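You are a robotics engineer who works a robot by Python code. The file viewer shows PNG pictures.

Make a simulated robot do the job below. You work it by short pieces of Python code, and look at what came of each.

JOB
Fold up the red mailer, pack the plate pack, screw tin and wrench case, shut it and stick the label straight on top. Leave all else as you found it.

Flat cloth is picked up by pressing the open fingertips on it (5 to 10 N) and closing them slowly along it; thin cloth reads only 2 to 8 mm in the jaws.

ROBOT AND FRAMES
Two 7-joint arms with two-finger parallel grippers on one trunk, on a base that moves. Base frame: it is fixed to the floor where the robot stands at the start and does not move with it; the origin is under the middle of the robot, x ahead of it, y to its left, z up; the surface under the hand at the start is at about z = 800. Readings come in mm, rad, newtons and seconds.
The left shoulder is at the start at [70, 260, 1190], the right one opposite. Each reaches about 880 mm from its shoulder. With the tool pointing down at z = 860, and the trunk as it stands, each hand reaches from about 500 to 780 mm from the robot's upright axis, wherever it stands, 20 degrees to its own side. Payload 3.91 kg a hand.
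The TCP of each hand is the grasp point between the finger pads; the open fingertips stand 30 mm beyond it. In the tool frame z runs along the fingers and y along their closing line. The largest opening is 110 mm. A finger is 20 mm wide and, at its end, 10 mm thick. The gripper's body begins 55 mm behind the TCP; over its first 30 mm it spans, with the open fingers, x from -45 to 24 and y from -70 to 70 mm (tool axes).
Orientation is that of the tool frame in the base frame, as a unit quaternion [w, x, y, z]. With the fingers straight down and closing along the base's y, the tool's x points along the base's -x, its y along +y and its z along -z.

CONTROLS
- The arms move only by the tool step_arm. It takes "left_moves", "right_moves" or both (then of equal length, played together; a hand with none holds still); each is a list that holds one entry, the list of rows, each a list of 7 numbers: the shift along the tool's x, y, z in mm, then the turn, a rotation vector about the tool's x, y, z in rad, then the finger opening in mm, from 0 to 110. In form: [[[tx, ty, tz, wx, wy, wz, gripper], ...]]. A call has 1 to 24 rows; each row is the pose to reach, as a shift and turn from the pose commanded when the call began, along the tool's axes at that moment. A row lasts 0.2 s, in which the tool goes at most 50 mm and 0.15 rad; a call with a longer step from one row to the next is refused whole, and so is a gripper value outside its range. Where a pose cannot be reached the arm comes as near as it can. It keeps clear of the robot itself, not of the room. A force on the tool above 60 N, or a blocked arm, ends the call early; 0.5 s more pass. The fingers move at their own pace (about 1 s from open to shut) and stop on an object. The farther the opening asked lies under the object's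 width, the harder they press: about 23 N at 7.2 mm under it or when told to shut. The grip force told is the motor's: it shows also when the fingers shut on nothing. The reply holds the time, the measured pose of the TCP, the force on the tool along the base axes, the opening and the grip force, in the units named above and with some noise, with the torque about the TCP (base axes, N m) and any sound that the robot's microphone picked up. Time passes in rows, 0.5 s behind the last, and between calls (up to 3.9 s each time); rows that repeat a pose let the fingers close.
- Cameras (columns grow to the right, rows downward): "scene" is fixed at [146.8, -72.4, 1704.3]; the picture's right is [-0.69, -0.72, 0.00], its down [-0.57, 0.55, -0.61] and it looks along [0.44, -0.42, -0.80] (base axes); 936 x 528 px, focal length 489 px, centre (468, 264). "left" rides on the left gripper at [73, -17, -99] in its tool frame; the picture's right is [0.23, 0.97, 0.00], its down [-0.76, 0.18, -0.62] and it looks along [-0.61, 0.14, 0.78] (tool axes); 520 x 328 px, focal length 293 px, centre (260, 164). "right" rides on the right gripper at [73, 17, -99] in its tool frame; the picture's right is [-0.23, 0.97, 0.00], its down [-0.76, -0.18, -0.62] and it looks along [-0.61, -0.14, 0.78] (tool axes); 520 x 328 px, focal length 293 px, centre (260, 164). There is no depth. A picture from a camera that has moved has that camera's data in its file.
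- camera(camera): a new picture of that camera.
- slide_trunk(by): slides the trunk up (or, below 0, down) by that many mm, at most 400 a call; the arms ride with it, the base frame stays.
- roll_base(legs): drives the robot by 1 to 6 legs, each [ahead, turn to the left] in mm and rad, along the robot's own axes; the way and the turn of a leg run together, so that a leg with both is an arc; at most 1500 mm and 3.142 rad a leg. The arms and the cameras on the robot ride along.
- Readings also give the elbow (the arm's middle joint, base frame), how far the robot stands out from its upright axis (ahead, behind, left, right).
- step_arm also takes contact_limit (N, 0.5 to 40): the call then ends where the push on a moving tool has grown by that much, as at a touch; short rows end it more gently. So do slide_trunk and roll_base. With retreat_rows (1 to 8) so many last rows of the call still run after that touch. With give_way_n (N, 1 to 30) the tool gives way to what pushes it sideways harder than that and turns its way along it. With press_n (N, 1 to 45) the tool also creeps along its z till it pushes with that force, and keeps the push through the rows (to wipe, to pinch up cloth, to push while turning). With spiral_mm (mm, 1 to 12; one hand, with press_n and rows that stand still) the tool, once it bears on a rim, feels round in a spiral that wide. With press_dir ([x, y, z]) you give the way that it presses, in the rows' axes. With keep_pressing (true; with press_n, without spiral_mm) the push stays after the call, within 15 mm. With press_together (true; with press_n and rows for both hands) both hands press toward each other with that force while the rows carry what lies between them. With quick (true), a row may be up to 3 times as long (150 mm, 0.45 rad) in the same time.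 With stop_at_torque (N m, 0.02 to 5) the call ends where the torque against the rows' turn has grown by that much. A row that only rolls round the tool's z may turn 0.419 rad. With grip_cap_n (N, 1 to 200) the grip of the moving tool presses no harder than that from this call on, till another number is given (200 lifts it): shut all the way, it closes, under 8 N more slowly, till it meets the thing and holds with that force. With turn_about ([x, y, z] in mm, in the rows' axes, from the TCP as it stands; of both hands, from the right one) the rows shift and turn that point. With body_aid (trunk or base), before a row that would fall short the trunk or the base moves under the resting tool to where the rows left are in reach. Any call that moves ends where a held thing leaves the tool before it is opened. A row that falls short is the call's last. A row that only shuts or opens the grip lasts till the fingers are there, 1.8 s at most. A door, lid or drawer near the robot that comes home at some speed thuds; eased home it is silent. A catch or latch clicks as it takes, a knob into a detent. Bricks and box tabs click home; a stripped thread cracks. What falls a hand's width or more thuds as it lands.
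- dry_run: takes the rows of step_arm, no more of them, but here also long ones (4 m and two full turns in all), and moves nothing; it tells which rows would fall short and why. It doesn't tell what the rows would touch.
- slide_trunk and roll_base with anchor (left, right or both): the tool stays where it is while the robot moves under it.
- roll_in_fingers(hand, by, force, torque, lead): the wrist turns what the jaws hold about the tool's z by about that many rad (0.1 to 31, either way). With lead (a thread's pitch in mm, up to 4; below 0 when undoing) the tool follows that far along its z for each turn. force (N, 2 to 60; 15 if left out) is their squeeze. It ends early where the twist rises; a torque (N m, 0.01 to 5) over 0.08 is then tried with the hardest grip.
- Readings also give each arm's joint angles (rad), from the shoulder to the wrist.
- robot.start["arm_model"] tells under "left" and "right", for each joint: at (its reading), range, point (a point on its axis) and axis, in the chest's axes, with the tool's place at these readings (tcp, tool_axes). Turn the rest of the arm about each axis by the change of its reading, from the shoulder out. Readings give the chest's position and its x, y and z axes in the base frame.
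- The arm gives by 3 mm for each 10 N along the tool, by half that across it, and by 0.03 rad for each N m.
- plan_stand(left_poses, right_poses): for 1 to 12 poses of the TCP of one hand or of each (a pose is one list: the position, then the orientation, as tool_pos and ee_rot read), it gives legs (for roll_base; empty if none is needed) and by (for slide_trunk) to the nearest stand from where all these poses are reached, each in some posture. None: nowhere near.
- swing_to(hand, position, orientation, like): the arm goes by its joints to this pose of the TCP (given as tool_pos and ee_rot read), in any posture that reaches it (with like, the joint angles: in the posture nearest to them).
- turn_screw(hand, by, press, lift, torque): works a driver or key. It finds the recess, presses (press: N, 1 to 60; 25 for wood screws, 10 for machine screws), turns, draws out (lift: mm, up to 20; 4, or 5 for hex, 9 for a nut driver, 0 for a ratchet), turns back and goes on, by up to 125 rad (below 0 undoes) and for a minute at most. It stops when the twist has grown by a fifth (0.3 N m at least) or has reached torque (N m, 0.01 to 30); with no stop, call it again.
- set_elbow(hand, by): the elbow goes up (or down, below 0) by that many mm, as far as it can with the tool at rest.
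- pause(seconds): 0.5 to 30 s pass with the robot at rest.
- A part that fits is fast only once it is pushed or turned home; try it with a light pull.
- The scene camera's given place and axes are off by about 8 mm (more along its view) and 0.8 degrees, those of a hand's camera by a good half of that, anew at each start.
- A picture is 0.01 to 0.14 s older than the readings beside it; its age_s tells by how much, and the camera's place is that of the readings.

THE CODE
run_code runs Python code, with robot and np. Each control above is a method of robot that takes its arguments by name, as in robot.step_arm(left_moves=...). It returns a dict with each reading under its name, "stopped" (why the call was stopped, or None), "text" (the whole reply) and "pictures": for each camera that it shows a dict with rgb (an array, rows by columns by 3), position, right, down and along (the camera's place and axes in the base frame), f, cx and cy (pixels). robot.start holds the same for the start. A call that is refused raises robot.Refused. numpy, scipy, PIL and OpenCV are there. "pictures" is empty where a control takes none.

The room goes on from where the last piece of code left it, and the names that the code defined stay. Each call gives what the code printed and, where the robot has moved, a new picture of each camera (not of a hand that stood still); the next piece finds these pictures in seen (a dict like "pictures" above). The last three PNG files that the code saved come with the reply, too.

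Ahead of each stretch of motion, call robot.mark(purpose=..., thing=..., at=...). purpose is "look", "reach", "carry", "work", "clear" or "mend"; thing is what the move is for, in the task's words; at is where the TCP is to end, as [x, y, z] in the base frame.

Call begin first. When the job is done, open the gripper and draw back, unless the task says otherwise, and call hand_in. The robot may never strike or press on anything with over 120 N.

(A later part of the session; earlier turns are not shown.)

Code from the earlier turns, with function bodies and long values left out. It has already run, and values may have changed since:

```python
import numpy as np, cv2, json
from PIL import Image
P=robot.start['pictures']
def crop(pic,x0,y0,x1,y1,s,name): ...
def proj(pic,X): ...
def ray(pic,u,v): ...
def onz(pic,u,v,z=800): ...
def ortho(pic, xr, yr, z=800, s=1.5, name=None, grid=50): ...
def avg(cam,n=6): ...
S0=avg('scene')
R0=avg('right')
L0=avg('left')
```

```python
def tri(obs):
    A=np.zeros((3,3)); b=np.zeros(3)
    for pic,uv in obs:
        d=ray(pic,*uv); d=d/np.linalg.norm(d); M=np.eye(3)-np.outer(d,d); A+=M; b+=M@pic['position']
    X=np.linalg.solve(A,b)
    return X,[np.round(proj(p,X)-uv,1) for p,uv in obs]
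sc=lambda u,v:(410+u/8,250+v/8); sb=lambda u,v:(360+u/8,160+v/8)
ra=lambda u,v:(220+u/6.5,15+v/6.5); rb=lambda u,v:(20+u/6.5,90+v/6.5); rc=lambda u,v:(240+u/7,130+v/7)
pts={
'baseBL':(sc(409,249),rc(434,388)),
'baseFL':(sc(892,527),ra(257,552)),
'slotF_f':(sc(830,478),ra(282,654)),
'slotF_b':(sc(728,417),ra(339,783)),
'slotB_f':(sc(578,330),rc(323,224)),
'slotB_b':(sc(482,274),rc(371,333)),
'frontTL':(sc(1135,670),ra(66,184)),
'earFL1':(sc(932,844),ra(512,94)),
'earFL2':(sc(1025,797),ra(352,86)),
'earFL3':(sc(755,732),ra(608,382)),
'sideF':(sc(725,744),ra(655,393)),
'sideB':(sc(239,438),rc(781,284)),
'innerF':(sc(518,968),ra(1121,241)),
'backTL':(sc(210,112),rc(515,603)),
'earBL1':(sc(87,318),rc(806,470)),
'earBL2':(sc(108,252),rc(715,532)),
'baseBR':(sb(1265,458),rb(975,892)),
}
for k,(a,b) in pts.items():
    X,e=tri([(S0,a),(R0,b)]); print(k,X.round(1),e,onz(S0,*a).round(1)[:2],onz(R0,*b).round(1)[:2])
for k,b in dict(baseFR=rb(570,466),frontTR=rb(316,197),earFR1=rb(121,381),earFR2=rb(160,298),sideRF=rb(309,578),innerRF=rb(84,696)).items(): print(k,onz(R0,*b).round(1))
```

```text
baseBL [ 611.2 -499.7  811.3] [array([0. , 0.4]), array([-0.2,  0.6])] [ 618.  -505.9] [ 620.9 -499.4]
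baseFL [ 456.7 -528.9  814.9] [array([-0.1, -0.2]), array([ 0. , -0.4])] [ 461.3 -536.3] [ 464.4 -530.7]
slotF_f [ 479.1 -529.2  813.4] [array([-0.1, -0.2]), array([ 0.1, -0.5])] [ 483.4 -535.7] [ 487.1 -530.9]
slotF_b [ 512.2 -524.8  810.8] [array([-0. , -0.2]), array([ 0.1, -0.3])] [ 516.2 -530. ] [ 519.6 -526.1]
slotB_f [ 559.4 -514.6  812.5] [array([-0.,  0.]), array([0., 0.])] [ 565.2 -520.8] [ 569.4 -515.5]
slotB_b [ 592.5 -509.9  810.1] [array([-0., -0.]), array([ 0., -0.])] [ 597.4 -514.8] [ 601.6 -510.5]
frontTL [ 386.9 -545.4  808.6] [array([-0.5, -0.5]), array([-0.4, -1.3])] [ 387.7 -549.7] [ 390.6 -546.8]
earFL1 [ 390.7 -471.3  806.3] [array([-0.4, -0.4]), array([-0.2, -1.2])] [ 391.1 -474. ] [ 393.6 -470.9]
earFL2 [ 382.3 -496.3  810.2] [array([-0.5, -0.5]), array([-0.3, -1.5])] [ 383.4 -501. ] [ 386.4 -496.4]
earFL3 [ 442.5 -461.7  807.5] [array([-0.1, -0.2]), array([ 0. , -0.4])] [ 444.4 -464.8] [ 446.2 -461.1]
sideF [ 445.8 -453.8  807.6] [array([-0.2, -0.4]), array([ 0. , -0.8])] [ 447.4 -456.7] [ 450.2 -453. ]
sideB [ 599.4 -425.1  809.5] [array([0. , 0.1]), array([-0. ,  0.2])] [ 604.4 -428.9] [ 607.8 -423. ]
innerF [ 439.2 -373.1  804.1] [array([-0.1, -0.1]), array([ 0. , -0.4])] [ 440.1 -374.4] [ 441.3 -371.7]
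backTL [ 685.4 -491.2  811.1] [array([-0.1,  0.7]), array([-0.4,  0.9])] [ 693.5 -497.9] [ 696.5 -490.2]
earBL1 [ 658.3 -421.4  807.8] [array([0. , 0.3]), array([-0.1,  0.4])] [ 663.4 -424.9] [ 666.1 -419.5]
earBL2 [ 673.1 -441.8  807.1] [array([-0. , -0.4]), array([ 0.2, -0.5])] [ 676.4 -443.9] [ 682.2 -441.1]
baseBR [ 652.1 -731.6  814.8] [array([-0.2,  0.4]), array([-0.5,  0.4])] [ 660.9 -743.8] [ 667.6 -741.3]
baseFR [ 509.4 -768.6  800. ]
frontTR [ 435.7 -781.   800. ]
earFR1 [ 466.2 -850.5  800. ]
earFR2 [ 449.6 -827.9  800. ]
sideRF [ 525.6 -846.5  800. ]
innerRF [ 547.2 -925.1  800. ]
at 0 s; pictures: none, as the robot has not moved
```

```python
from scipy.spatial.transform import Rotation as Rot, Slerp
from scipy.optimize import least_squares
def onx(pic,u,v,x):
    d=ray(pic,u,v); return pic['position']+d*(x-pic['position'][0])/d[0]
print('bracket',onx(S0,163,100,945),onx(S0,158,85,945))
for z in (1250,1300,1350,1400): print(z,[onz(S0,*uv,z=z).round() for uv in [(0,143),(380,0),(0,120),(300,10)]])
def q2R(q): return Rot.from_quat([q[1],q[2],q[3],q[0]]).as_matrix()
def R2q(R):
    q=Rot.from_matrix(R).as_quat(); return [float(q[3]),float(q[0]),float(q[1]),float(q[2])]
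AM=robot.start['arm_model']
def rodr(a,t):
    K=np.array([[0,-a[2],a[1]],[a[2],0,-a[0]],[-a[1],a[0],0]]); return np.eye(3)+np.sin(t)*K+(1-np.cos(t))*K@K
for h in AM:
    m=AM[h]; m['A']=[np.array(a)/np.linalg.norm(a) for a in m['axis']]; m['Pp']=[np.array(p,float) for p in m['point']]
def fk(h,q,full=False):
    m=AM[h]; R=np.eye(3); t=np.zeros(3); pts=[]; axs=[]
    for i in range(7):
        a=m['A'][i]; p=m['Pp'][i]
        pts.append(R@p+t); axs.append(R@a)
        Ri=rodr(a,q[i]-m['at'][i]); t=R@(p-Ri@p)+t; R=R@Ri
    pos=R@np.array(m['tcp'])+t; RR=R@np.array(m['tool_axes']).T
    return (pos,RR,np.array(pts),np.array(axs)) if full else (pos,RR)
for h in ('left','right'):
    p,R,pts_,ax=fk(h,[0,0,0,0,0,0,0],True); print(h,p.round(),R.round(2),pts_.round(),ax.round(2),sep='\n')
D0=[0,0,1,0]
print(robot.plan_stand(left_poses=[[560,-560,835]+D0,[600,-200,835]+D0,[760,-420,835]+D0],right_poses=[[420,-660,835]+D0,[560,-920,835]+D0,[500,-1050,835]+D0])['text'])
```

```text
bracket [ 945.         -191.04308852 1258.83519484] [ 945.         -195.40744698 1282.6192843 ]
1250 [array([1021.,   20., 1250.]), array([ 991., -645., 1250.]), array([1081.,    5., 1250.]), array([1065., -508., 1250.])]
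1300 [array([ 925.,    9., 1300.]), array([ 898., -582., 1300.]), array([ 979.,   -4., 1300.]), array([ 964., -460., 1300.])]
1350 [array([ 8.29e+02, -1.00e+00,  1.35e+03]), array([ 805., -519., 1350.]), array([ 876.,  -12., 1350.]), array([ 863., -412., 1350.])]
1400 [array([ 733.,  -11., 1400.]), array([ 712., -456., 1400.]), array([ 773.,  -21., 1400.]), array([ 762., -364., 1400.])]
left
[  70.  260. -878.]
[[-1.  0.  0.]
 [ 0.  1. -0.]
 [-0. -0. -1.]]
[[  70.  188.    0.]
 [  70.  260.   -0.]
 [  70.  260. -114.]
 [ 101.  260. -378.]
 [  70.  260. -610.]
 [  70.  260. -688.]
 [  70.  260. -743.]]
[[ 0. -1.  0.]
 [ 1.  0.  0.]
 [-0.  0.  1.]
 [ 0. -1.  0.]
 [ 1.  0.  0.]
 [-0. -1.  0.]
 [-0.  0.  1.]]
right
[  70. -260. -878.]
[[-1.  0.  0.]
 [ 0.  1. -0.]
 [-0. -0. -1.]]
[[  70. -188.    0.]
 [  70. -260.    0.]
 [  70. -260. -113.]
 [ 101. -260. -378.]
 [  70. -260. -610.]
 [  70. -260. -688.]
 [  70. -260. -743.]]
[[ 0. -1.  0.]
 [-1.  0. -0.]
 [ 0. -0. -1.]
 [-0. -1.  0.]
 [-1.  0. -0.]
 [-0. -1.  0.]
 [ 0. -0. -1.]]
legs: None
by: None
at 0 s; pictures: scene
```

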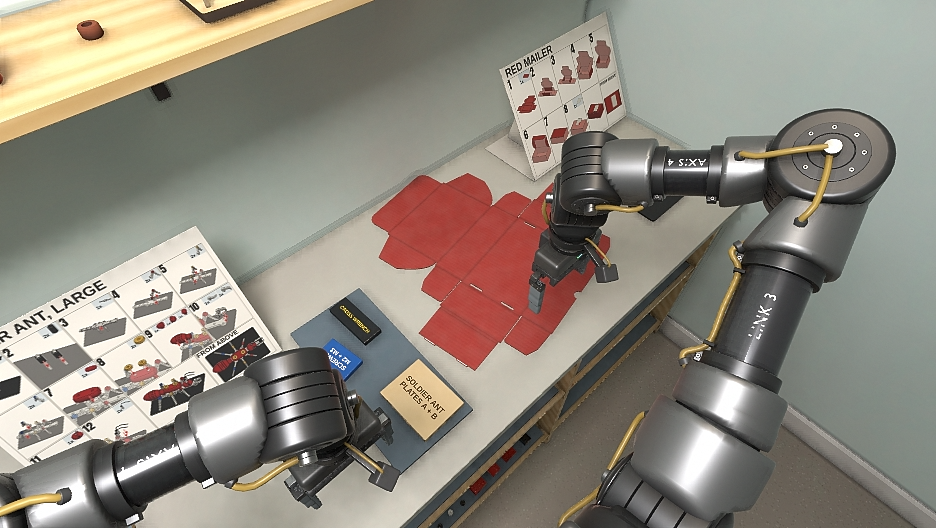

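```python
def ik(h,p,R,q0,iters=60,center=0.0):
    m=AM[h]; lo,hi=np.array(m['range']).T; q=np.clip(np.array(q0,float),lo,hi)
    for it in range(iters):
        pp,RR,pts,ax=fk(h,q,True)
        e=np.r_[(p-pp)/300,Rot.from_matrix(R@RR.T).as_rotvec()]
        J=np.vstack([np.cross(ax,pp-pts).T/300,ax.T])
        if np.linalg.norm(e)<1e-4 and center==0: break
        W=np.ones(7)
        for k in range(3):
            Jw=J*W; Jp=Jw.T@np.linalg.inv(Jw@Jw.T+1e-3*np.eye(6)); dq=Jp@e
            if center and it<iters-8:
                s=(q-(lo+hi)/2)/((hi-lo)/2); g=-center*s**7*W
                dq=dq+(np.eye(7)-Jp@Jw)@g
            bad=((q<=lo+1e-6)&(dq<0))|((q>=hi-1e-6)&(dq>0))
            if not bad.any(): break
            W[bad]=0
        n=np.abs(dq).max(); 
        if n>.4: dq*=.4/n
        q=np.clip(q+dq,lo,hi)
    pp,RR=fk(h,q)
    return q,np.linalg.norm(p-pp),np.linalg.norm(Rot.from_matrix(R@RR.T).as_rotvec()),np.minimum(q-lo,hi-q).min()
RD=np.array([[-1,0,0],[0,1,0],[0,0,-1.]])
qR0=np.array(AM['right']['at']); qL0=np.array(AM['left']['at'])
for cz in (1189,1100,1000):
    print('chest z',cz)
    for x in (800,750,700,650,600,550,500,450,400,350):
        row=[]
        for y in (150,50,-50,-150,-250,-350,-450):
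            q,ep,er,mg=ik('right',np.array([x,y,832-cz]),RD,qR0,50,center=.3)
            row.append('%.2f'%mg if ep<2 and er<.02 else ' -- ')
        print(x,*row)
```

```text
chest z 1189
800  --   --   --   --   --   --   -- 
750  --   --   --   --   --   --   -- 
700  --   --   --   --   --   --   -- 
650  --   --   --   --   --   --   -- 
600  --   --   --   --   --   --   -- 
550  --   --   --   --   --   --   -- 
500  --   --   --   --   --   --  0.00
450  --   --   --   --   --  0.00 0.04
400  --   --   --   --   --  0.00 0.11
350  --   --   --   --   --  0.00 0.17
chest z 1100
800  --   --   --   --   --   --   -- 
750  --   --   --   --   --   --   -- 
700  --   --   --   --   --   --   -- 
650  --   --   --   --   --   --   -- 
600  --   --   --   --   --   --  0.00
550  --   --   --   --   --  0.02 0.09
500  --   --   --   --   --  0.09 0.18
450  --   --   --   --   --  0.15 0.27
400  --   --   --   --   --  0.15 0.38
350  --   --   --   --   --  0.07 0.23
chest z 1000
800  --   --   --   --   --   --   -- 
750  --   --   --   --   --   --   -- 
700  --   --   --   --   --   --   -- 
650  --   --   --   --   --   --   -- 
600  --   --   --   --   --  0.00 0.02
550  --   --   --   --   --  0.04 0.13
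500  --   --   --   --  0.00 0.12 0.22
450  --   --   --   --   --  0.18 0.29
400  --   --   --   --   --  0.13 0.35
350  --   --   --   --   --  0.04 0.20
at 0 s; pictures: none, as the robot has not moved
```

```python
seeds=[[0.3,0.3,0,1.5,0,-1.5,0],[0.5,0.8,-.5,1.5,-.5,-1.2,0],[0.5,0.8,.5,1.5,.5,-1.2,0],[1.0,1.2,1.,1.5,-.8,-.8,1],[1.0,1.2,-1.,1.5,.8,-.8,-1],[1.5,0.3,1.5,1.5,-1.2,0,2],[1.5,0.3,-1.5,1.5,-1.2,0,2],list(qR0)]
def best_ik(h,p,R,seeds=seeds):
    best=None
    for s in seeds:
        r=ik(h,p,R,s,40,center=.3)
        if r[1]<2 and r[2]<.02 and (best is None or r[3]>best[3]): best=r
    return best
import time
t0=time.time()
for cz in (1189,1300):
    print('chest z',cz)
    for x in (780,720,660,600,520,440,360):
        row=[]
        for y in (100,-50,-200,-350,-500):
            r=best_ik('right',np.array([x,y,832-cz]),RD)
            row.append('%.2f'%r[3] if r else ' -- ')
        print(x,*row)
print(time.time()-t0)
for p in [(560,-50,-357),(420,-50,-357),(560,-300,-357)]:
    r=best_ik('right',np.array(p),RD); print(p,r and (r[0].round(2),fk('right',r[0],True)[2][3].round()))
```

```text
chest z 1189
780  --   --   --   --   -- 
720  --   --  0.38 0.40  -- 
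660  --  0.14 0.20 0.22 0.39
600  --  0.16 0.21 0.24 0.23
520 0.06 0.07 0.21 0.24 0.24
440  --   --   --  0.23 0.22
360  --   --   --  0.19 0.34
chest z 1300
780  --   --   --   --   -- 
720  --   --   --   --   -- 
660  --  0.15 0.40 0.55  -- 
600  --  0.20 0.25 0.30 0.52
520 0.02 0.17 0.24 0.31 0.35
440 0.07 0.08 0.20 0.30 0.38
360 0.12 0.02 0.00 0.31 0.43
32.25405669212341
(560, -50, -357) (array([ 1.51,  0.05, -1.82,  1.24, -1.31,  0.02,  2.78]), array([ 448., -247.,  -30.]))
(420, -50, -357) None
(560, -300, -357) (array([ 1.56,  0.6 , -1.91,  1.5 , -1.23,  0.02,  2.47]), array([ 398., -451.,  -13.]))
at 0 s; pictures: none, as the robot has not moved
```

```python
def brodr(a,t):
    K=np.array([[0,-a[2],a[1]],[a[2],0,-a[0]],[-a[1],a[0],0]]); return np.eye(3)+np.sin(t)[:,None,None]*K+(1-np.cos(t))[:,None,None]*(K@K)
def bfk(h,Q):
    m=AM[h]; N=len(Q); R=np.tile(np.eye(3),(N,1,1)); t=np.zeros((N,3)); pts=[]; axs=[]
    for i in range(7):
        a=m['A'][i]; p=m['Pp'][i]
        pts.append(R@p+t); axs.append(R@a)
        Ri=brodr(a,Q[:,i]-m['at'][i]); t=np.einsum('nij,nj->ni',R,p-Ri@p)+t; R=R@Ri
    return R@np.array(m['tcp'])+t, R@np.array(m['tool_axes']).T, np.stack(pts,1), np.stack(axs,1)
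def bik(h,Pt,Rt,Q,iters=60,center=.25,free7=False):
    lo,hi=np.array(AM[h]['range']).T.copy()
    if free7: lo[6]=-30;hi[6]=30
    Q=np.clip(np.array(Q,float),lo,hi)
    for it in range(iters):
        pp,RR,pts,ax=bfk(h,Q)
        e=np.c_[(Pt-pp)/300,Rot.from_matrix(Rt@RR.transpose(0,2,1)).as_rotvec()]
        J=np.concatenate([np.cross(ax,pp[:,None]-pts)/300,ax],2).transpose(0,2,1)
        W=np.ones_like(Q)
        for k in range(2):
            Jw=J*W[:,None]; Jp=Jw.transpose(0,2,1)@np.linalg.inv(Jw@Jw.transpose(0,2,1)+1e-3*np.eye(6))
            dq=(Jp@e[...,None])[...,0]
            if center and it<iters-8:
                g=center*(np.exp(-(Q-lo)/.2)-np.exp(-(hi-Q)/.2))*W
                dq=dq+g-(Jp@(Jw@g[...,None]))[...,0]
            W[((Q<=lo+1e-6)&(dq<0))|((Q>=hi-1e-6)&(dq>0))]=0
        n=np.abs(dq).max(1,keepdims=True); dq*=np.minimum(1,.4/np.maximum(n,1e-9))
        Q=np.clip(Q+dq,lo,hi)
    pp,RR,pts,ax=bfk(h,Q)
    ok=(np.linalg.norm(Pt-pp,axis=1)<2)&(np.linalg.norm(Rot.from_matrix(Rt@RR.transpose(0,2,1)).as_rotvec(),axis=1)<.02)
    mg=np.minimum(Q-lo,hi-Q).min(1); mg[~ok]=-1
    return Q,mg,pts
rng=np.random.default_rng(0)
def sols(h,p,R,n=40,free7=False):
    lo,hi=np.array(AM[h]['range']).T
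    Q,mg,pts=bik(h,np.tile(p,(n,1)),np.tile(R,(n,1,1)),rng.uniform(lo*.7+hi*.3,hi*.7+lo*.3,(n,7))*[1,1,2,1,2,2,2],free7=free7)
    out=[]
    for i in np.argsort(-mg):
        if mg[i]>=0 and all(np.linalg.norm(pts[i,3]-o[2])>80 or np.abs(Q[i,:6]-o[0][:6]).max()>1.5 for o in out): out.append((Q[i],mg[i],pts[i,3]))
    return out
for cz in (1189,1280):
  for p in [(420,-50),(560,-50),(700,-50),(420,-260),(560,-260),(720,-260),(560,100)]:
    print(cz,p)
    for q,mg,el in sols('right',np.array([*p,832-cz]),RD,free7=True)[:4]:
        q[6]=(q[6]+np.pi)%(2*np.pi)-np.pi
        print('    ',q.round(2),round(mg,2),el.round())
```

```text
1189 (420, -50)
     [ 1.69  0.04 -2.1   1.9  -1.04 -0.05 -2.9 ] 0.43 [ 448. -249.   29.]
1189 (560, -50)
     [ 1.65 -0.   -2.11  1.31 -1.07  0.2   2.92] 0.4 [ 448. -233.   13.]
1189 (700, -50)
     [ 1.14 -0.26 -0.13  0.38 -0.26 -1.53  0.56] 0.14 [ 413. -157. -125.]
1189 (420, -260)
     [ 1.69  0.64 -2.14  2.12 -1.09 -0.17  2.99] 0.38 [ 390. -463.   21.]
1189 (560, -260)
     [ 1.67  0.49 -2.12  1.54 -1.07  0.1   2.63] 0.39 [ 417. -413.   18.]
     [ 1.79 -0.4   2.39  1.58  0.84  0.2  -2.74] 0.0 [ 423. -131.   55.]
1189 (720, -260)
     [ 1.11  0.06  0.04  0.48 -0.61 -1.59  0.53] 0.42 [ 421. -283. -141.]
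1189 (560, 100)
1280 (420, -50)
     [ 1.44  0.05 -2.09  1.71 -1.06 -0.2  -3.07] 0.4 [ 444. -252.  -65.]
     [ 0.19 -0.11 -0.53  1.78  0.01 -2.01  0.54] 0.0 [ 169. -202. -362.]
1280 (560, -50)
     [ 1.41 -0.03 -2.04  1.08 -1.09  0.06  2.74] 0.37 [ 440. -222.  -75.]
     [ 0.52 -0.21 -0.35  1.27  0.   -1.82  0.4 ] 0.18 [ 277. -171. -305.]
1280 (700, -50)
1280 (420, -260)
     [ 1.42  0.63 -2.08  1.93 -1.04 -0.32  2.82] 0.42 [ 386. -460.  -63.]
1280 (560, -260)
     [ 1.44  0.45 -2.05  1.35 -1.02 -0.    2.5 ] 0.44 [ 417. -401.  -60.]
     [ 0.43 -0.    0.    1.47 -0.   -1.9   0.  ] 0.1 [ 257. -260. -330.]
     [ 1.56 -0.38  2.33  1.4   0.81  0.11 -2.64] 0.02 [ 429. -140.  -25.]
1280 (720, -260)
1280 (560, 100)
at 0 s; pictures: none, as the robot has not moved
```

```python
d2r=np.pi/180
def Rz(a): return Rot.from_euler('z',a,degrees=True).as_matrix()
def Rx(a): return Rot.from_euler('x',a,degrees=True).as_matrix()
def Ry(a): return Rot.from_euler('y',a,degrees=True).as_matrix()
last=dict(robot.start)
cmd={h:[np.array(last[h+'_tool_pos'],float),q2R(last[h+'_ee_rot']),110.] for h in ('left','right')}
def meas(h,r=None):
    r=r or last; return np.array(r[h+'_tool_pos'],float),q2R(r[h+'_ee_rot'])
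def resync(h,F=None):
    p,R=meas(h)
    if F is not None:
        f=R.T@np.array(F); p=p-R@(f*np.array([.15,.15,.3]))
    cmd[h][0]=p; cmd[h][1]=R
def ang(Ra,Rb): return np.linalg.norm(Rot.from_matrix(Ra.T@Rb).as_rotvec())
def path(h,wps,v=40,w=.13,n=None,start=None,blend=.35,ease=True):
    """wps: (p,R,g) with None = keep; rounded corners, eased ends"""
    W=[start or cmd[h]]
    for p,R,g in wps: W.append([W[-1][0] if p is None else np.array(p,float),W[-1][1] if R is None else R,W[-1][2] if g is None else g])
    T=np.r_[0,np.cumsum([max(np.linalg.norm(b[0]-a[0])/v,ang(a[1],b[1])/w,1e-3) for a,b in zip(W,W[1:])])]
    sl=Slerp(T,Rot.from_matrix([x[1] for x in W]))
    def at(t): 
        t=np.clip(t,0,T[-1]); return np.array([np.interp(t,T,[x[0][k] for x in W]) for k in range(3)]),sl(t),np.interp(t,T,[x[2] for x in W])
    N=n or int(np.ceil(T[-1]))+(2 if ease else 0)
    sp=np.ones(N)
    if ease and N>=4: sp[0]=sp[-1]=.35; sp[1]=sp[-2]=.75
    ts=np.cumsum(sp)/sp.sum()*T[-1]; out=[]
    for t in ts:
        b=min(t,T[-1]-t,blend*4) if len(W)>2 else 0
        S=[at(t+k*b) for k in (-1,-.5,0,.5,1)]
        out.append([np.mean([s[0] for s in S],0),Rot.concatenate([s[1] for s in S]).mean().as_matrix(),float(np.mean([s[2] for s in S]))])
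    return out
def rows(h,poses):
    p0,R0,_=cmd[h]
    return [[[*map(float,R0.T@(p-p0)),*map(float,Rot.from_matrix(R0.T@R).as_rotvec()),float(np.clip(g,0,110))] for p,R,g in poses]]
def show(r,hs=('left','right')):
    print('t',r['t'],'stopped:',r['stopped'])
    for h in hs:
        p,R=meas(h,r); print(' ',h,p,'err',(p-cmd[h][0]).round(1),round(ang(R,cmd[h][1]),3),'F',r[h+'_force'],'T',r[h+'_ft_torque'],'gap',r[h+'_finger_gap'],r[h+'_grasp_force'],'q',np.round(r[h+'_joint angles'],2))
    known=set(robot.start)
    for k in r:
        if k not in known: print('  ',k,':',r[k])
def pad(left,right):
    n=max(len(left or []),len(right or []))
    return [None if not x else x+[x[-1]]*(n-len(x)) for x in (left,right)]
def dry(left=None,right=None):
    left,right=pad(left,right); kw={}
    n=len(left or right); idx=np.unique(np.linspace(0,n-1,min(n,24)).round().astype(int))
    if left: kw['left_moves']=rows('left',[left[i] for i in idx])
    if right: kw['right_moves']=rows('right',[right[i] for i in idx])
    r=robot.dry_run(**kw); print('DRY',r['text']); return r
LOG=[]
def play(left=None,right=None,quiet=False,**opt):
    global last
    left,right=pad(left,right); n=len(left or right); k=int(np.ceil(n/24)); m=int(np.ceil(n/k))
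    for i in range(0,n,m):
        kw={}
        if left: kw['left_moves']=rows('left',left[i:i+m])
        if right: kw['right_moves']=rows('right',right[i:i+m])
        r=robot.step_arm(**kw,**opt); last=r; LOG.append(r)
        for h,x in (('left',left),('right',right)):
            if x:
                cmd[h]=list(x[i:i+m][-1])
                if r['stopped'] or 'press_n' in opt or 'give_way_n' in opt: resync(h,r[h+'_force'])
        if r['stopped']: break
    if not quiet: show(r)
    return r
RR1=Rz(100)@RD; RL1=Rz(-80)@RD
pl=path('left',[([530,170,1030],RL1,70)]); pr=path('right',[([420,-130,1020],RR1,110)],n=len(pl))
print(len(pl)); dry(pl,pr);
```

```text
13
DRY left hand would fall short: row 5, 6, 7, 8, 9, 10, 11, 12, 13 (row 5: the arm would meet the robot's body; short by 16.0 mm and 0.087 rad; another posture of the arm reaches the last pose; with body_aid the robot looks for a place from which the rows are in reach)
right hand would fall short: row 10, 11, 12, 13 (row 10: joint 1, 2 at its end (1 is at the shoulder); short by 7.0 mm and 0.035 rad; the last pose is in reach with the trunk moved by -300.0 mm; with body_aid the robot looks for a place from which the rows are in reach)
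at 0 s; pictures: scene
```

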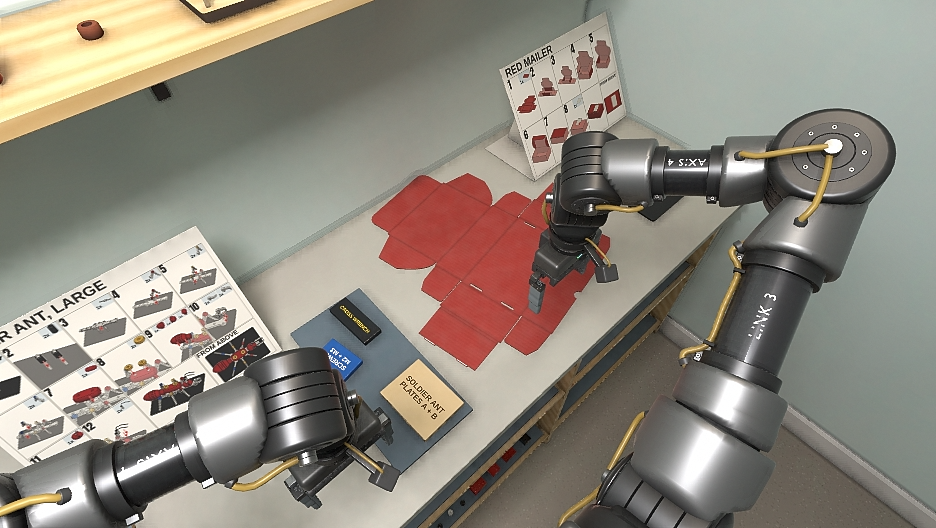

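```python
for tgt,R in [([530,170,1030],RD),([530,170,1030],Rz(-80)@RD),([530,170,950],Rz(-80)@RD),([530,120,950],Rz(-80)@Ry(0)@RD),([540,120,930],Rz(10)@Rx(-25)@Rz(-90)@RD)]:
    print('L',tgt); dry(path('left',[(tgt,R,70)]))
for tgt,R in [([420,-130,950],RR1),([420,-200,950],RR1),([420,-250,1000],RR1),([420,-90,850],RR1),([420,-90,850],RD)]:
    print('R',tgt); dry(None,path('right',[(tgt,R,70)]))
```

```text
L [530, 170, 1030]
DRY left hand would fall short: row 8, 9, 10 (row 8: joint 3, 7 at its end (1 is at the shoulder); short by 7.0 mm and 0.0 rad; another posture of the arm reaches the last pose; with body_aid the robot looks for a place from which the rows are in reach)
L [530, 170, 1030]
DRY left hand would fall short: row 5, 6, 7, 8, 9, 10, 11, 12, 13 (row 5: joint 7 at its end (1 is at the shoulder); short by 16.0 mm and 0.07 rad; another posture of the arm reaches the last pose; with body_aid the robot looks for a place from which the rows are in reach)
L [530, 170, 950]
DRY left hand would fall short: row 5, 6, 7, 8, 9, 10, 11, 12, 13 (row 5: the arm would meet the robot's body; short by 19.0 mm and 0.087 rad; another posture of the arm reaches the last pose; with body_aid the robot looks for a place from which the rows are in reach)
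L [530, 120, 950]
DRY left hand would fall short: row 5, 6, 7, 8, 9, 10, 11, 12, 13 (row 5: the arm would meet the robot's body; short by 16.0 mm and 0.087 rad; another posture of the arm reaches the last pose; with body_aid the robot looks for a place from which the rows are in reach)
L [540, 120, 930]
DRY left hand would fall short: row 5, 6, 7, 8, 9, 10, 11, 12, 13, 14 (row 5: the arm would meet the robot's body; short by 4.0 mm and 0.017 rad; another posture of the arm reaches the last pose; with body_aid the robot looks for a place from which the rows are in reach)
R [420, -130, 950]
DRY right hand would fall short: row 12, 13, 14, 15, 16 (row 12: joint 1, 2 at its end (1 is at the shoulder); short by 9.0 mm and 0.035 rad; the last pose is in reach with the trunk moved by 200.0 mm; with body_aid the robot looks for a place from which the rows are in reach)
R [420, -200, 950]
DRY right hand would fall short: row 14, 15, 16 (row 14: joint 1, 2 at its end (1 is at the shoulder); short by 4.0 mm and 0.017 rad; another posture of the arm reaches the last pose; with body_aid the robot looks for a place from which the rows are in reach)
R [420, -250, 1000]
DRY every row is in reach
R [420, -90, 850]
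DRY right hand would fall short: row 10, 11, 12, 13, 14, 15, 16 (row 10: joint 1, 2 at its end (1 is at the shoulder); short by 6.0 mm and 0.017 rad; the last pose is in reach with the trunk moved by 100.0 mm; with body_aid the robot looks for a place from which the rows are in reach)
R [420, -90, 850]
DRY right hand would fall short: row 7, 8, 9, 10, 11, 12, 13, 14 (row 7: joint 2, 7 at its end (1 is at the shoulder); short by 7.0 mm and 0.0 rad; the last pose is in reach with the trunk moved by 150.0 mm; with body_aid the robot looks for a place from which the rows are in reach)
at 0 s; pictures: scene
```

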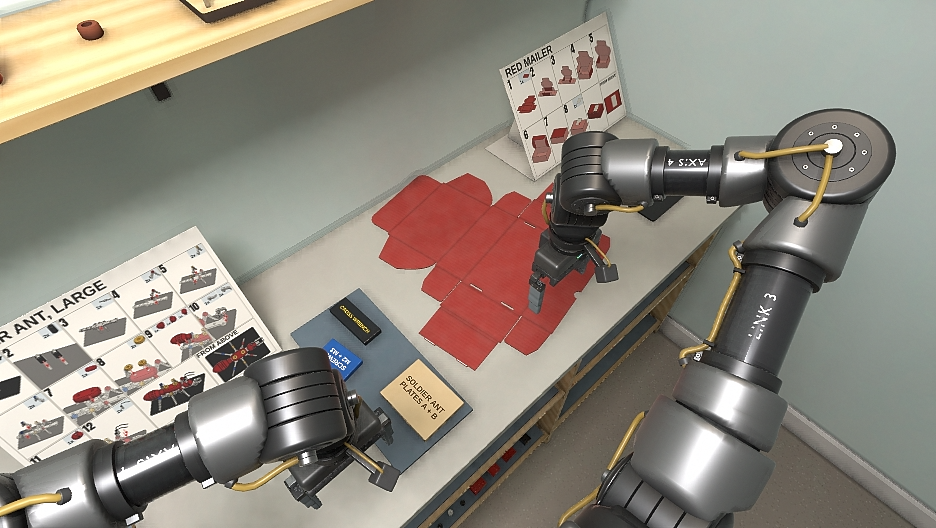

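```python
CZ=1189
def tool(yaw,tu=0,tv=0,a=10.7):
    """yaw in box frame; tu: lean about box u (+: points to the left), tv: about v (+: points toward the robot)"""
    return Rz(a)@Rx(tu)@Ry(tv)@Rz(yaw)@RD
print(tool(270,-35).round(2))
T={'right':[([467,-79,980],tool(90)),([467,-79,830],tool(90)),([580,-60,880],tool(90))],
   'left':[([570,140,970],tool(270,-15)),([592,38,827],tool(270,-35)),([640,180,830],tool(0))]}
for h in T:
    for p,R in T[h]:
        print(h,p)
        for q,mg,el in sols(h,np.array(p)-[0,0,CZ],R,n=60)[:3]: print('    ',q.round(2),round(mg,2),el.round())
```

```text
[[-0.15  0.98  0.11]
 [ 0.8   0.19 -0.56]
 [-0.57  0.   -0.82]]
right [467, -79, 980]
     [ 2.06  0.15 -2.08  1.93 -1.01  0.31  1.56] 0.46 [ 411. -288.  163.]
right [467, -79, 830]
     [ 1.68  0.13 -2.1   1.79 -1.04  0.    1.44] 0.42 [ 448. -281.   26.]
right [580, -60, 880]
     [ 1.75  0.01 -2.13  1.3  -1.07  0.31  1.14] 0.39 [ 445. -236.   51.]
left [570, 140, 970]
     [ 1.9   0.42 -2.03  1.66 -0.95  0.31  1.49] 0.51 [412. 388. 104.]
left [592, 38, 827]
     [ 1.39  0.36 -1.78  1.41 -0.7   0.09  1.22] 0.76 [427. 367. -71.]
     [ 0.6  -0.38 -0.    1.37  0.92 -1.89 -2.06] 0.02 [ 293.  120. -273.]
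left [640, 180, 830]
     [ 1.57  0.17 -2.04  0.99 -1.17  0.25  2.63] 0.3 [447. 297. -14.]
     [ 0.73 -0.09 -0.1   1.22  0.   -1.96  0.33] 0.04 [ 345.  222. -259.]
     [ 1.69 -0.4   2.37  1.09  0.91  0.42 -2.17] 0.0 [427. 133.  18.]
at 0 s; pictures: none, as the robot has not moved
```

```python
qRt=np.array([2.06,.15,-2.08,1.93,-1.01,.31,1.56]); qLt=np.array([1.9,.42,-2.03,1.66,-.95,.31,1.49])
for h,a,b in (('right',qR0,qRt),('left',qL0,qLt)):
    print(h)
    for s in np.linspace(0,1,9):
        p,R,pts,_=fk(h,a+(b-a)*s,True); print('  ',(p+[0,0,CZ]).round(),R[:,2].round(2),(pts[3]+[0,0,CZ]).round())
```

```text
right
   [ 376. -509. 1037.] [ 0. -0. -1.] [ 156. -580. 1374.]
   [ 353. -516.  992.] [ 0.08  0.22 -0.97] [ 100. -622. 1298.]
   [ 362. -468.  940.] [ 0.13  0.45 -0.89] [  95. -638. 1206.]
   [ 394. -378.  909.] [ 0.1   0.64 -0.77] [ 141. -628. 1127.]
   [ 425. -270.  910.] [-0.01  0.73 -0.68] [ 223. -592. 1088.]
   [ 437. -168.  929.] [-0.16  0.72 -0.68] [ 316. -535. 1099.]
   [435. -96. 948.] [-0.25  0.57 -0.78] [ 390. -461. 1160.]
   [438. -66. 960.] [-0.2   0.32 -0.93] [ 425. -378. 1253.]
   [467. -81. 981.] [ 0. -0. -1.] [ 411. -289. 1354.]
left
   [ 379.  -74. 1027.] [ 0. -0. -1.] [ 417.  161. 1307.]
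   [ 408.  -57. 1021.] [-0.01 -0.03 -1.  ] [ 423.  189. 1307.]
   [ 436.  -37. 1015.] [-0.02 -0.06 -1.  ] [ 428.  217. 1307.]
   [ 462.  -14. 1009.] [-0.02 -0.1  -1.  ] [ 431.  246. 1306.]
   [ 488.   12. 1002.] [-0.02 -0.13 -0.99] [ 431.  275. 1305.]
   [511.  40. 994.] [-0.01 -0.17 -0.99] [ 430.  304. 1302.]
   [533.  71. 986.] [ 0.   -0.2  -0.98] [ 426.  333. 1299.]
   [553. 104. 978.] [ 0.02 -0.23 -0.97] [ 420.  361. 1296.]
   [569. 140. 969.] [ 0.04 -0.26 -0.96] [ 412.  389. 1291.]
at 0 s; pictures: none, as the robot has not moved
```

```python
robot.mark(purpose='reach',thing='red mailer',at=[570,140,970])
r=robot.swing_to(hand='left',position=[570,140,970],orientation=R2q(tool(270,-15)),like=list(map(float,qLt))); last=r; resync('left'); show(r)
robot.mark(purpose='reach',thing='red mailer',at=[467,-79,980])
try:
    r=robot.swing_to(hand='right',position=[467,-79,980],orientation=R2q(tool(90)),like=list(map(float,qRt))); last=r; resync('right'); show(r)
except robot.Refused as e: print('refused',e)
print(r['stands out'],r['chest position'])
```

```text
t 5.0 stopped: None
  left [569.1 140.3 969.7] err [0. 0. 0.] 0.0 F [-0.2, 0.2, 0.6] T [0.01, 0.07, -0.01] gap 110.0 0.1 q [ 1.87  0.43 -1.96  1.65 -1.01  0.28  1.46]
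  right [ 376.5 -510.3 1038. ] err [ 0.2  0.  -0.2] 0.0 F [0.0, -0.6, -0.5] T [-0.01, -0.03, 0.01] gap 109.9 0.1 q [-0.28  2.12  0.16  2.08 -1.16  0.37  2.29]
t 10.0 stopped: None
  left [569.4 140.3 969.5] err [ 0.3  0.  -0.2] 0.003 F [-0.4, 0.2, 0.1] T [0.02, 0.03, 0.0] gap 110.0 0.0 q [ 1.87  0.43 -1.97  1.65 -1.01  0.29  1.46]
  right [467.8 -79.9 980.1] err [0. 0. 0.] 0.0 F [-0.1, 0.6, -0.4] T [0.0, -0.02, 0.0] gap 109.9 0.1 q [ 2.02  0.16 -2.03  1.92 -1.06  0.3   1.55]
[641.0, 284.0, 468.0, 364.0] [-0.3, 0.1, 1188.7]
at 10 s; pictures: scene, right, left
```

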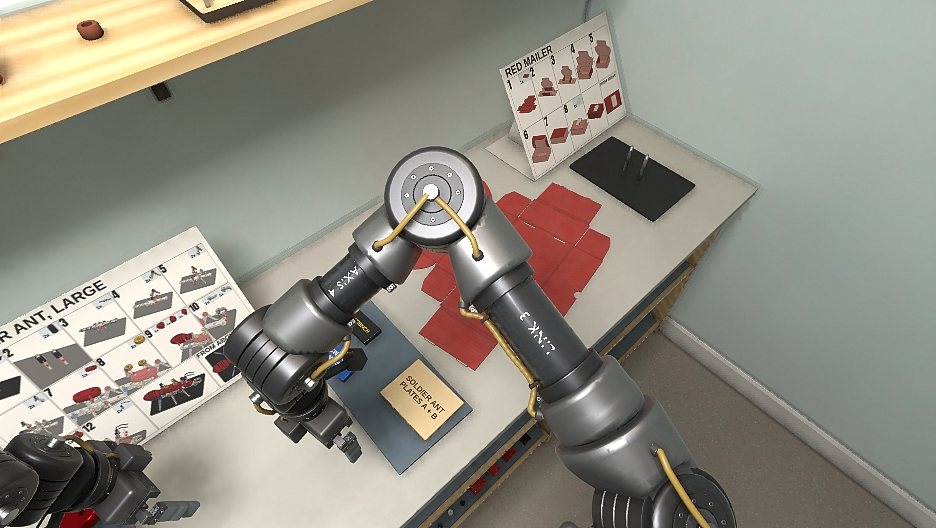

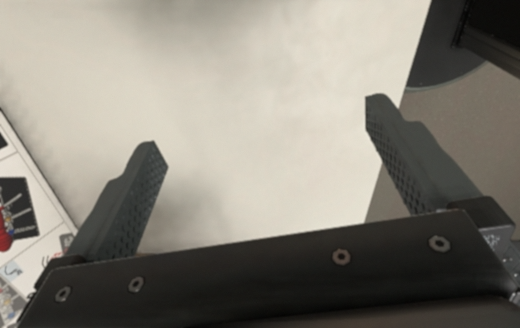

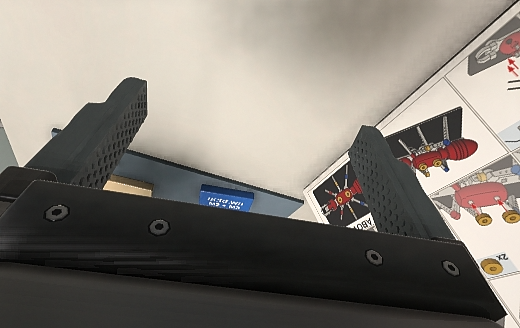

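```python
S1=avg('scene'); R1=avg('right',3)
crop(S1,550,110,720,240,7,'a.png')
crop(S1,490,0,640,190,6,'b.png')
for uv in [(432,0),(364,220)]: print('edge',onz(R1,*uv).round())
for uv in [(405,88),(440,82),(484,60)]: print('base',[np.round(np.hypot(*onz(R1,*uv,z=z)[:2])) for z in (100,200,300)])
for uv in [(570,167),(611,137),(695,185),(653,222),(623,171),(639,180)]: print(onz(S1,*uv).round())
```

```text
edge [ 321. -102.  800.]
edge [328. 178. 800.]
base [np.float64(307.0), np.float64(259.0), np.float64(222.0)]
base [np.float64(325.0), np.float64(258.0), np.float64(200.0)]
base [np.float64(347.0), np.float64(266.0), np.float64(186.0)]
[ 688. -984.  800.]
[  687. -1171.   800.]
[  413. -1167.   800.]
[ 417. -973.  800.]
[  578. -1075.   800.]
[  528. -1076.   800.]
at 10 s; pictures: a.png, b.png
```

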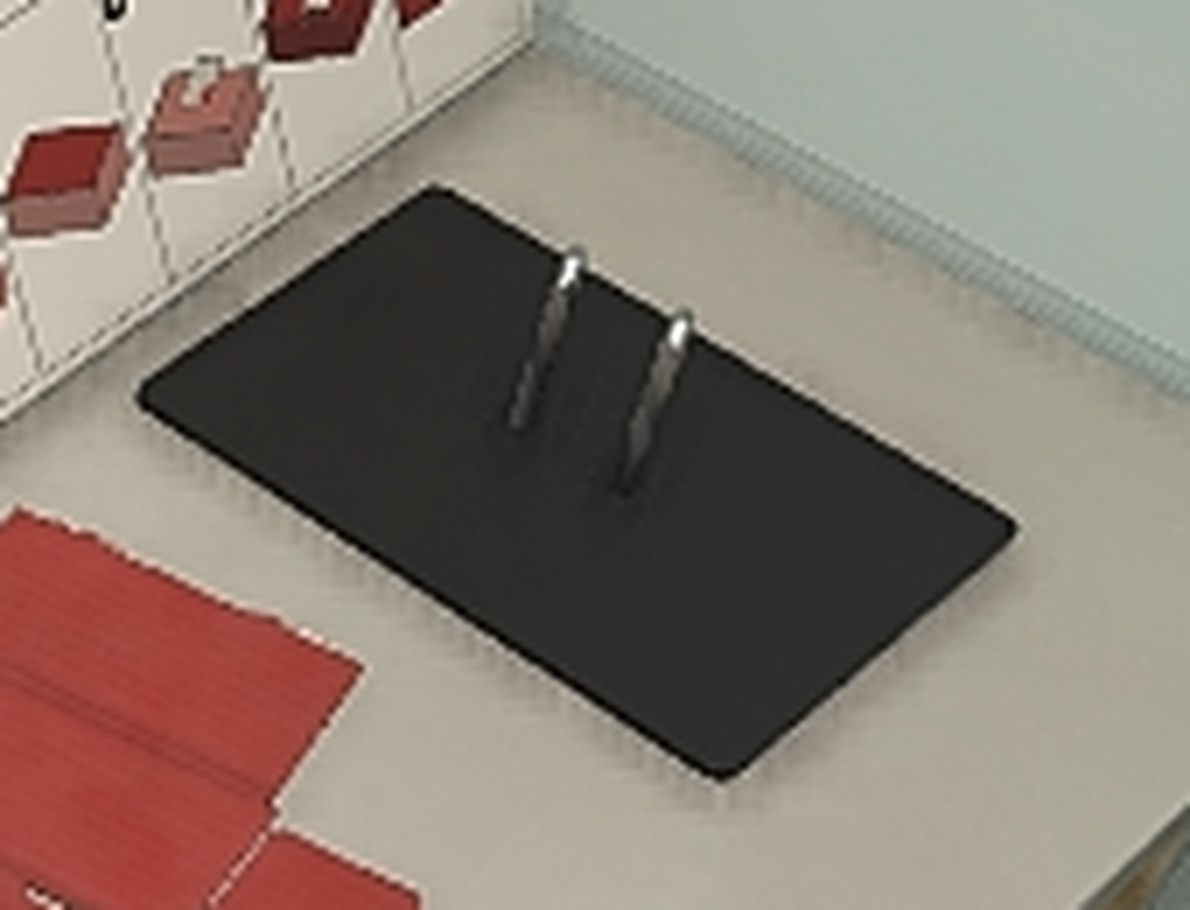

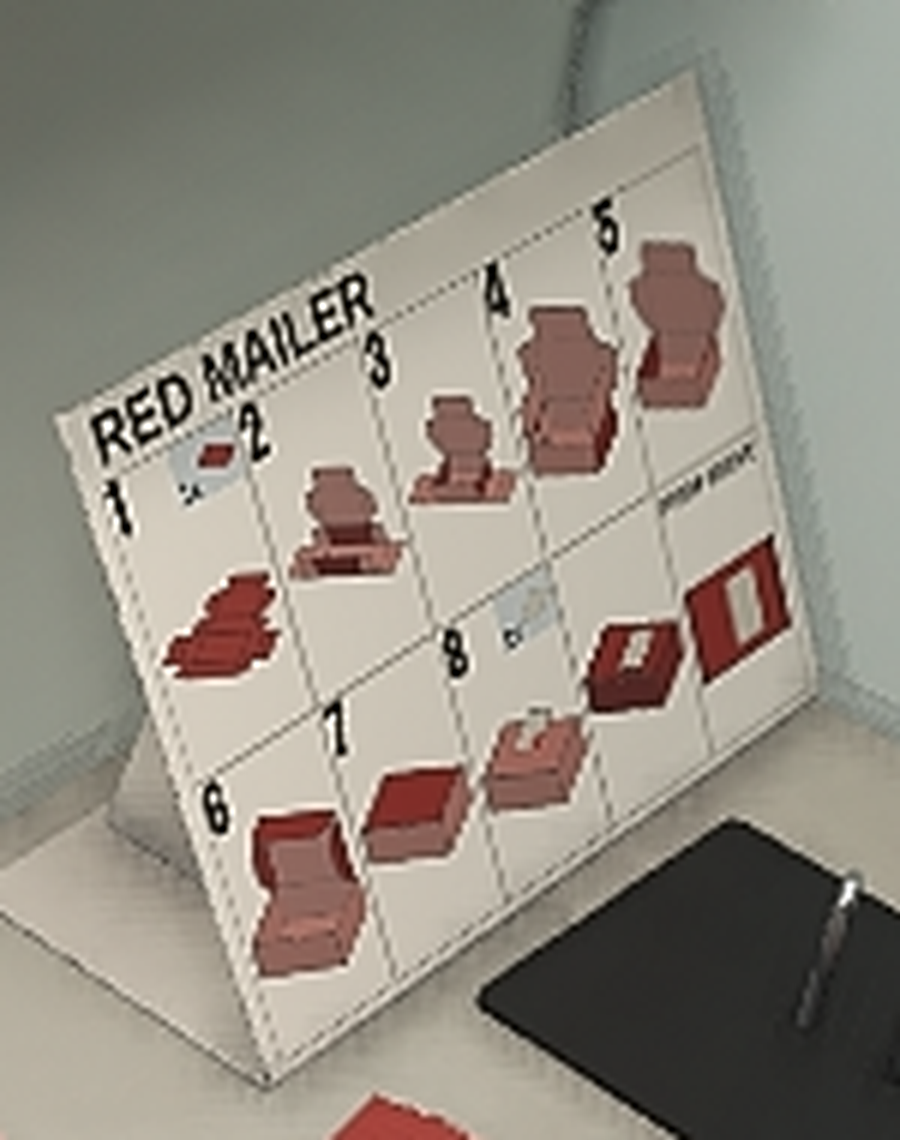

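```python
L1=avg('left',3)
crop(S0,400,300,720,528,4,'a.png')
crop(S1,0,0,400,150,3.3,'b.png')
crop(S1,0,300,480,528,2.8,'c.png')
```

```text
at 10 s; pictures: a.png, b.png, c.png
```

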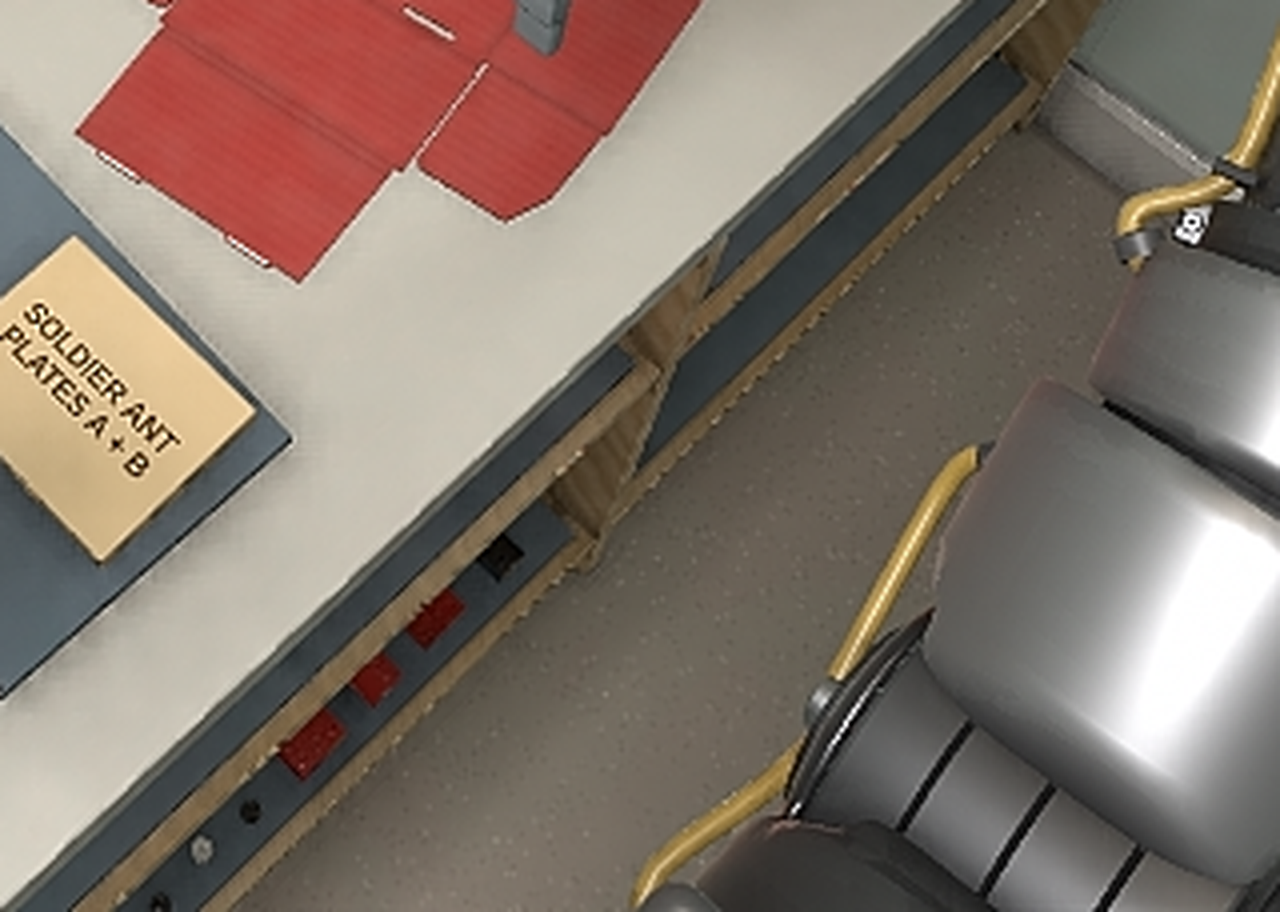

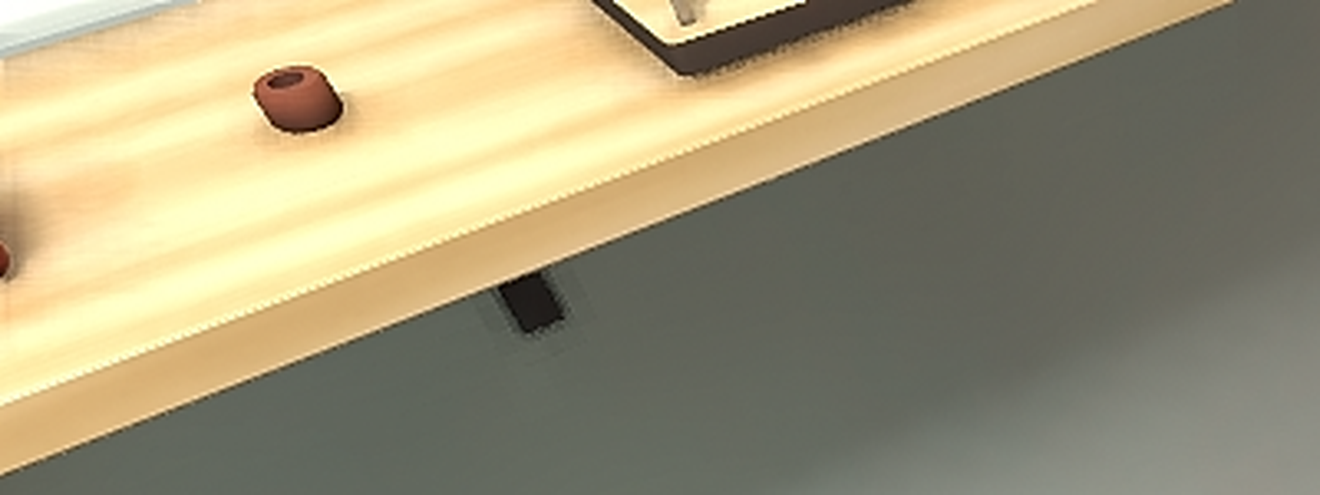

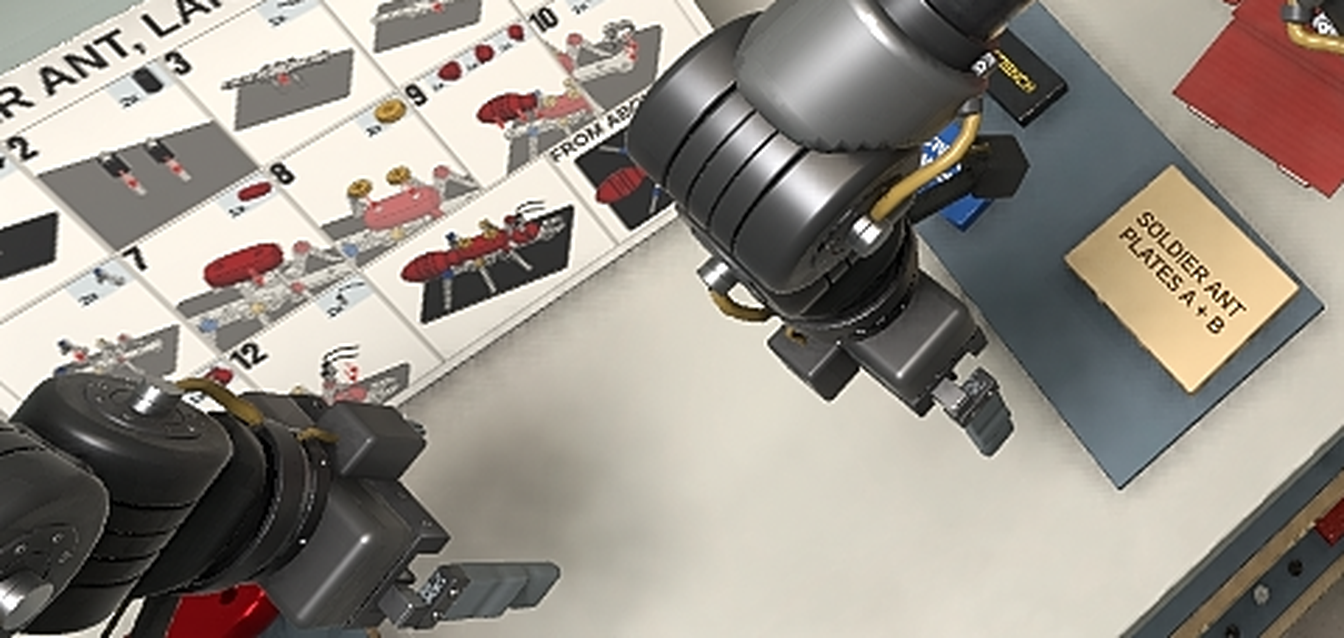

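```python
crop(L0,400,90,520,328,4.5,'a.png')
crop(L1,0,0,520,328,2.6,'b.png')
crop(R1,0,0,520,328,2.6,'c.png')
```

```text
at 10 s; pictures: a.png, b.png, c.png
```

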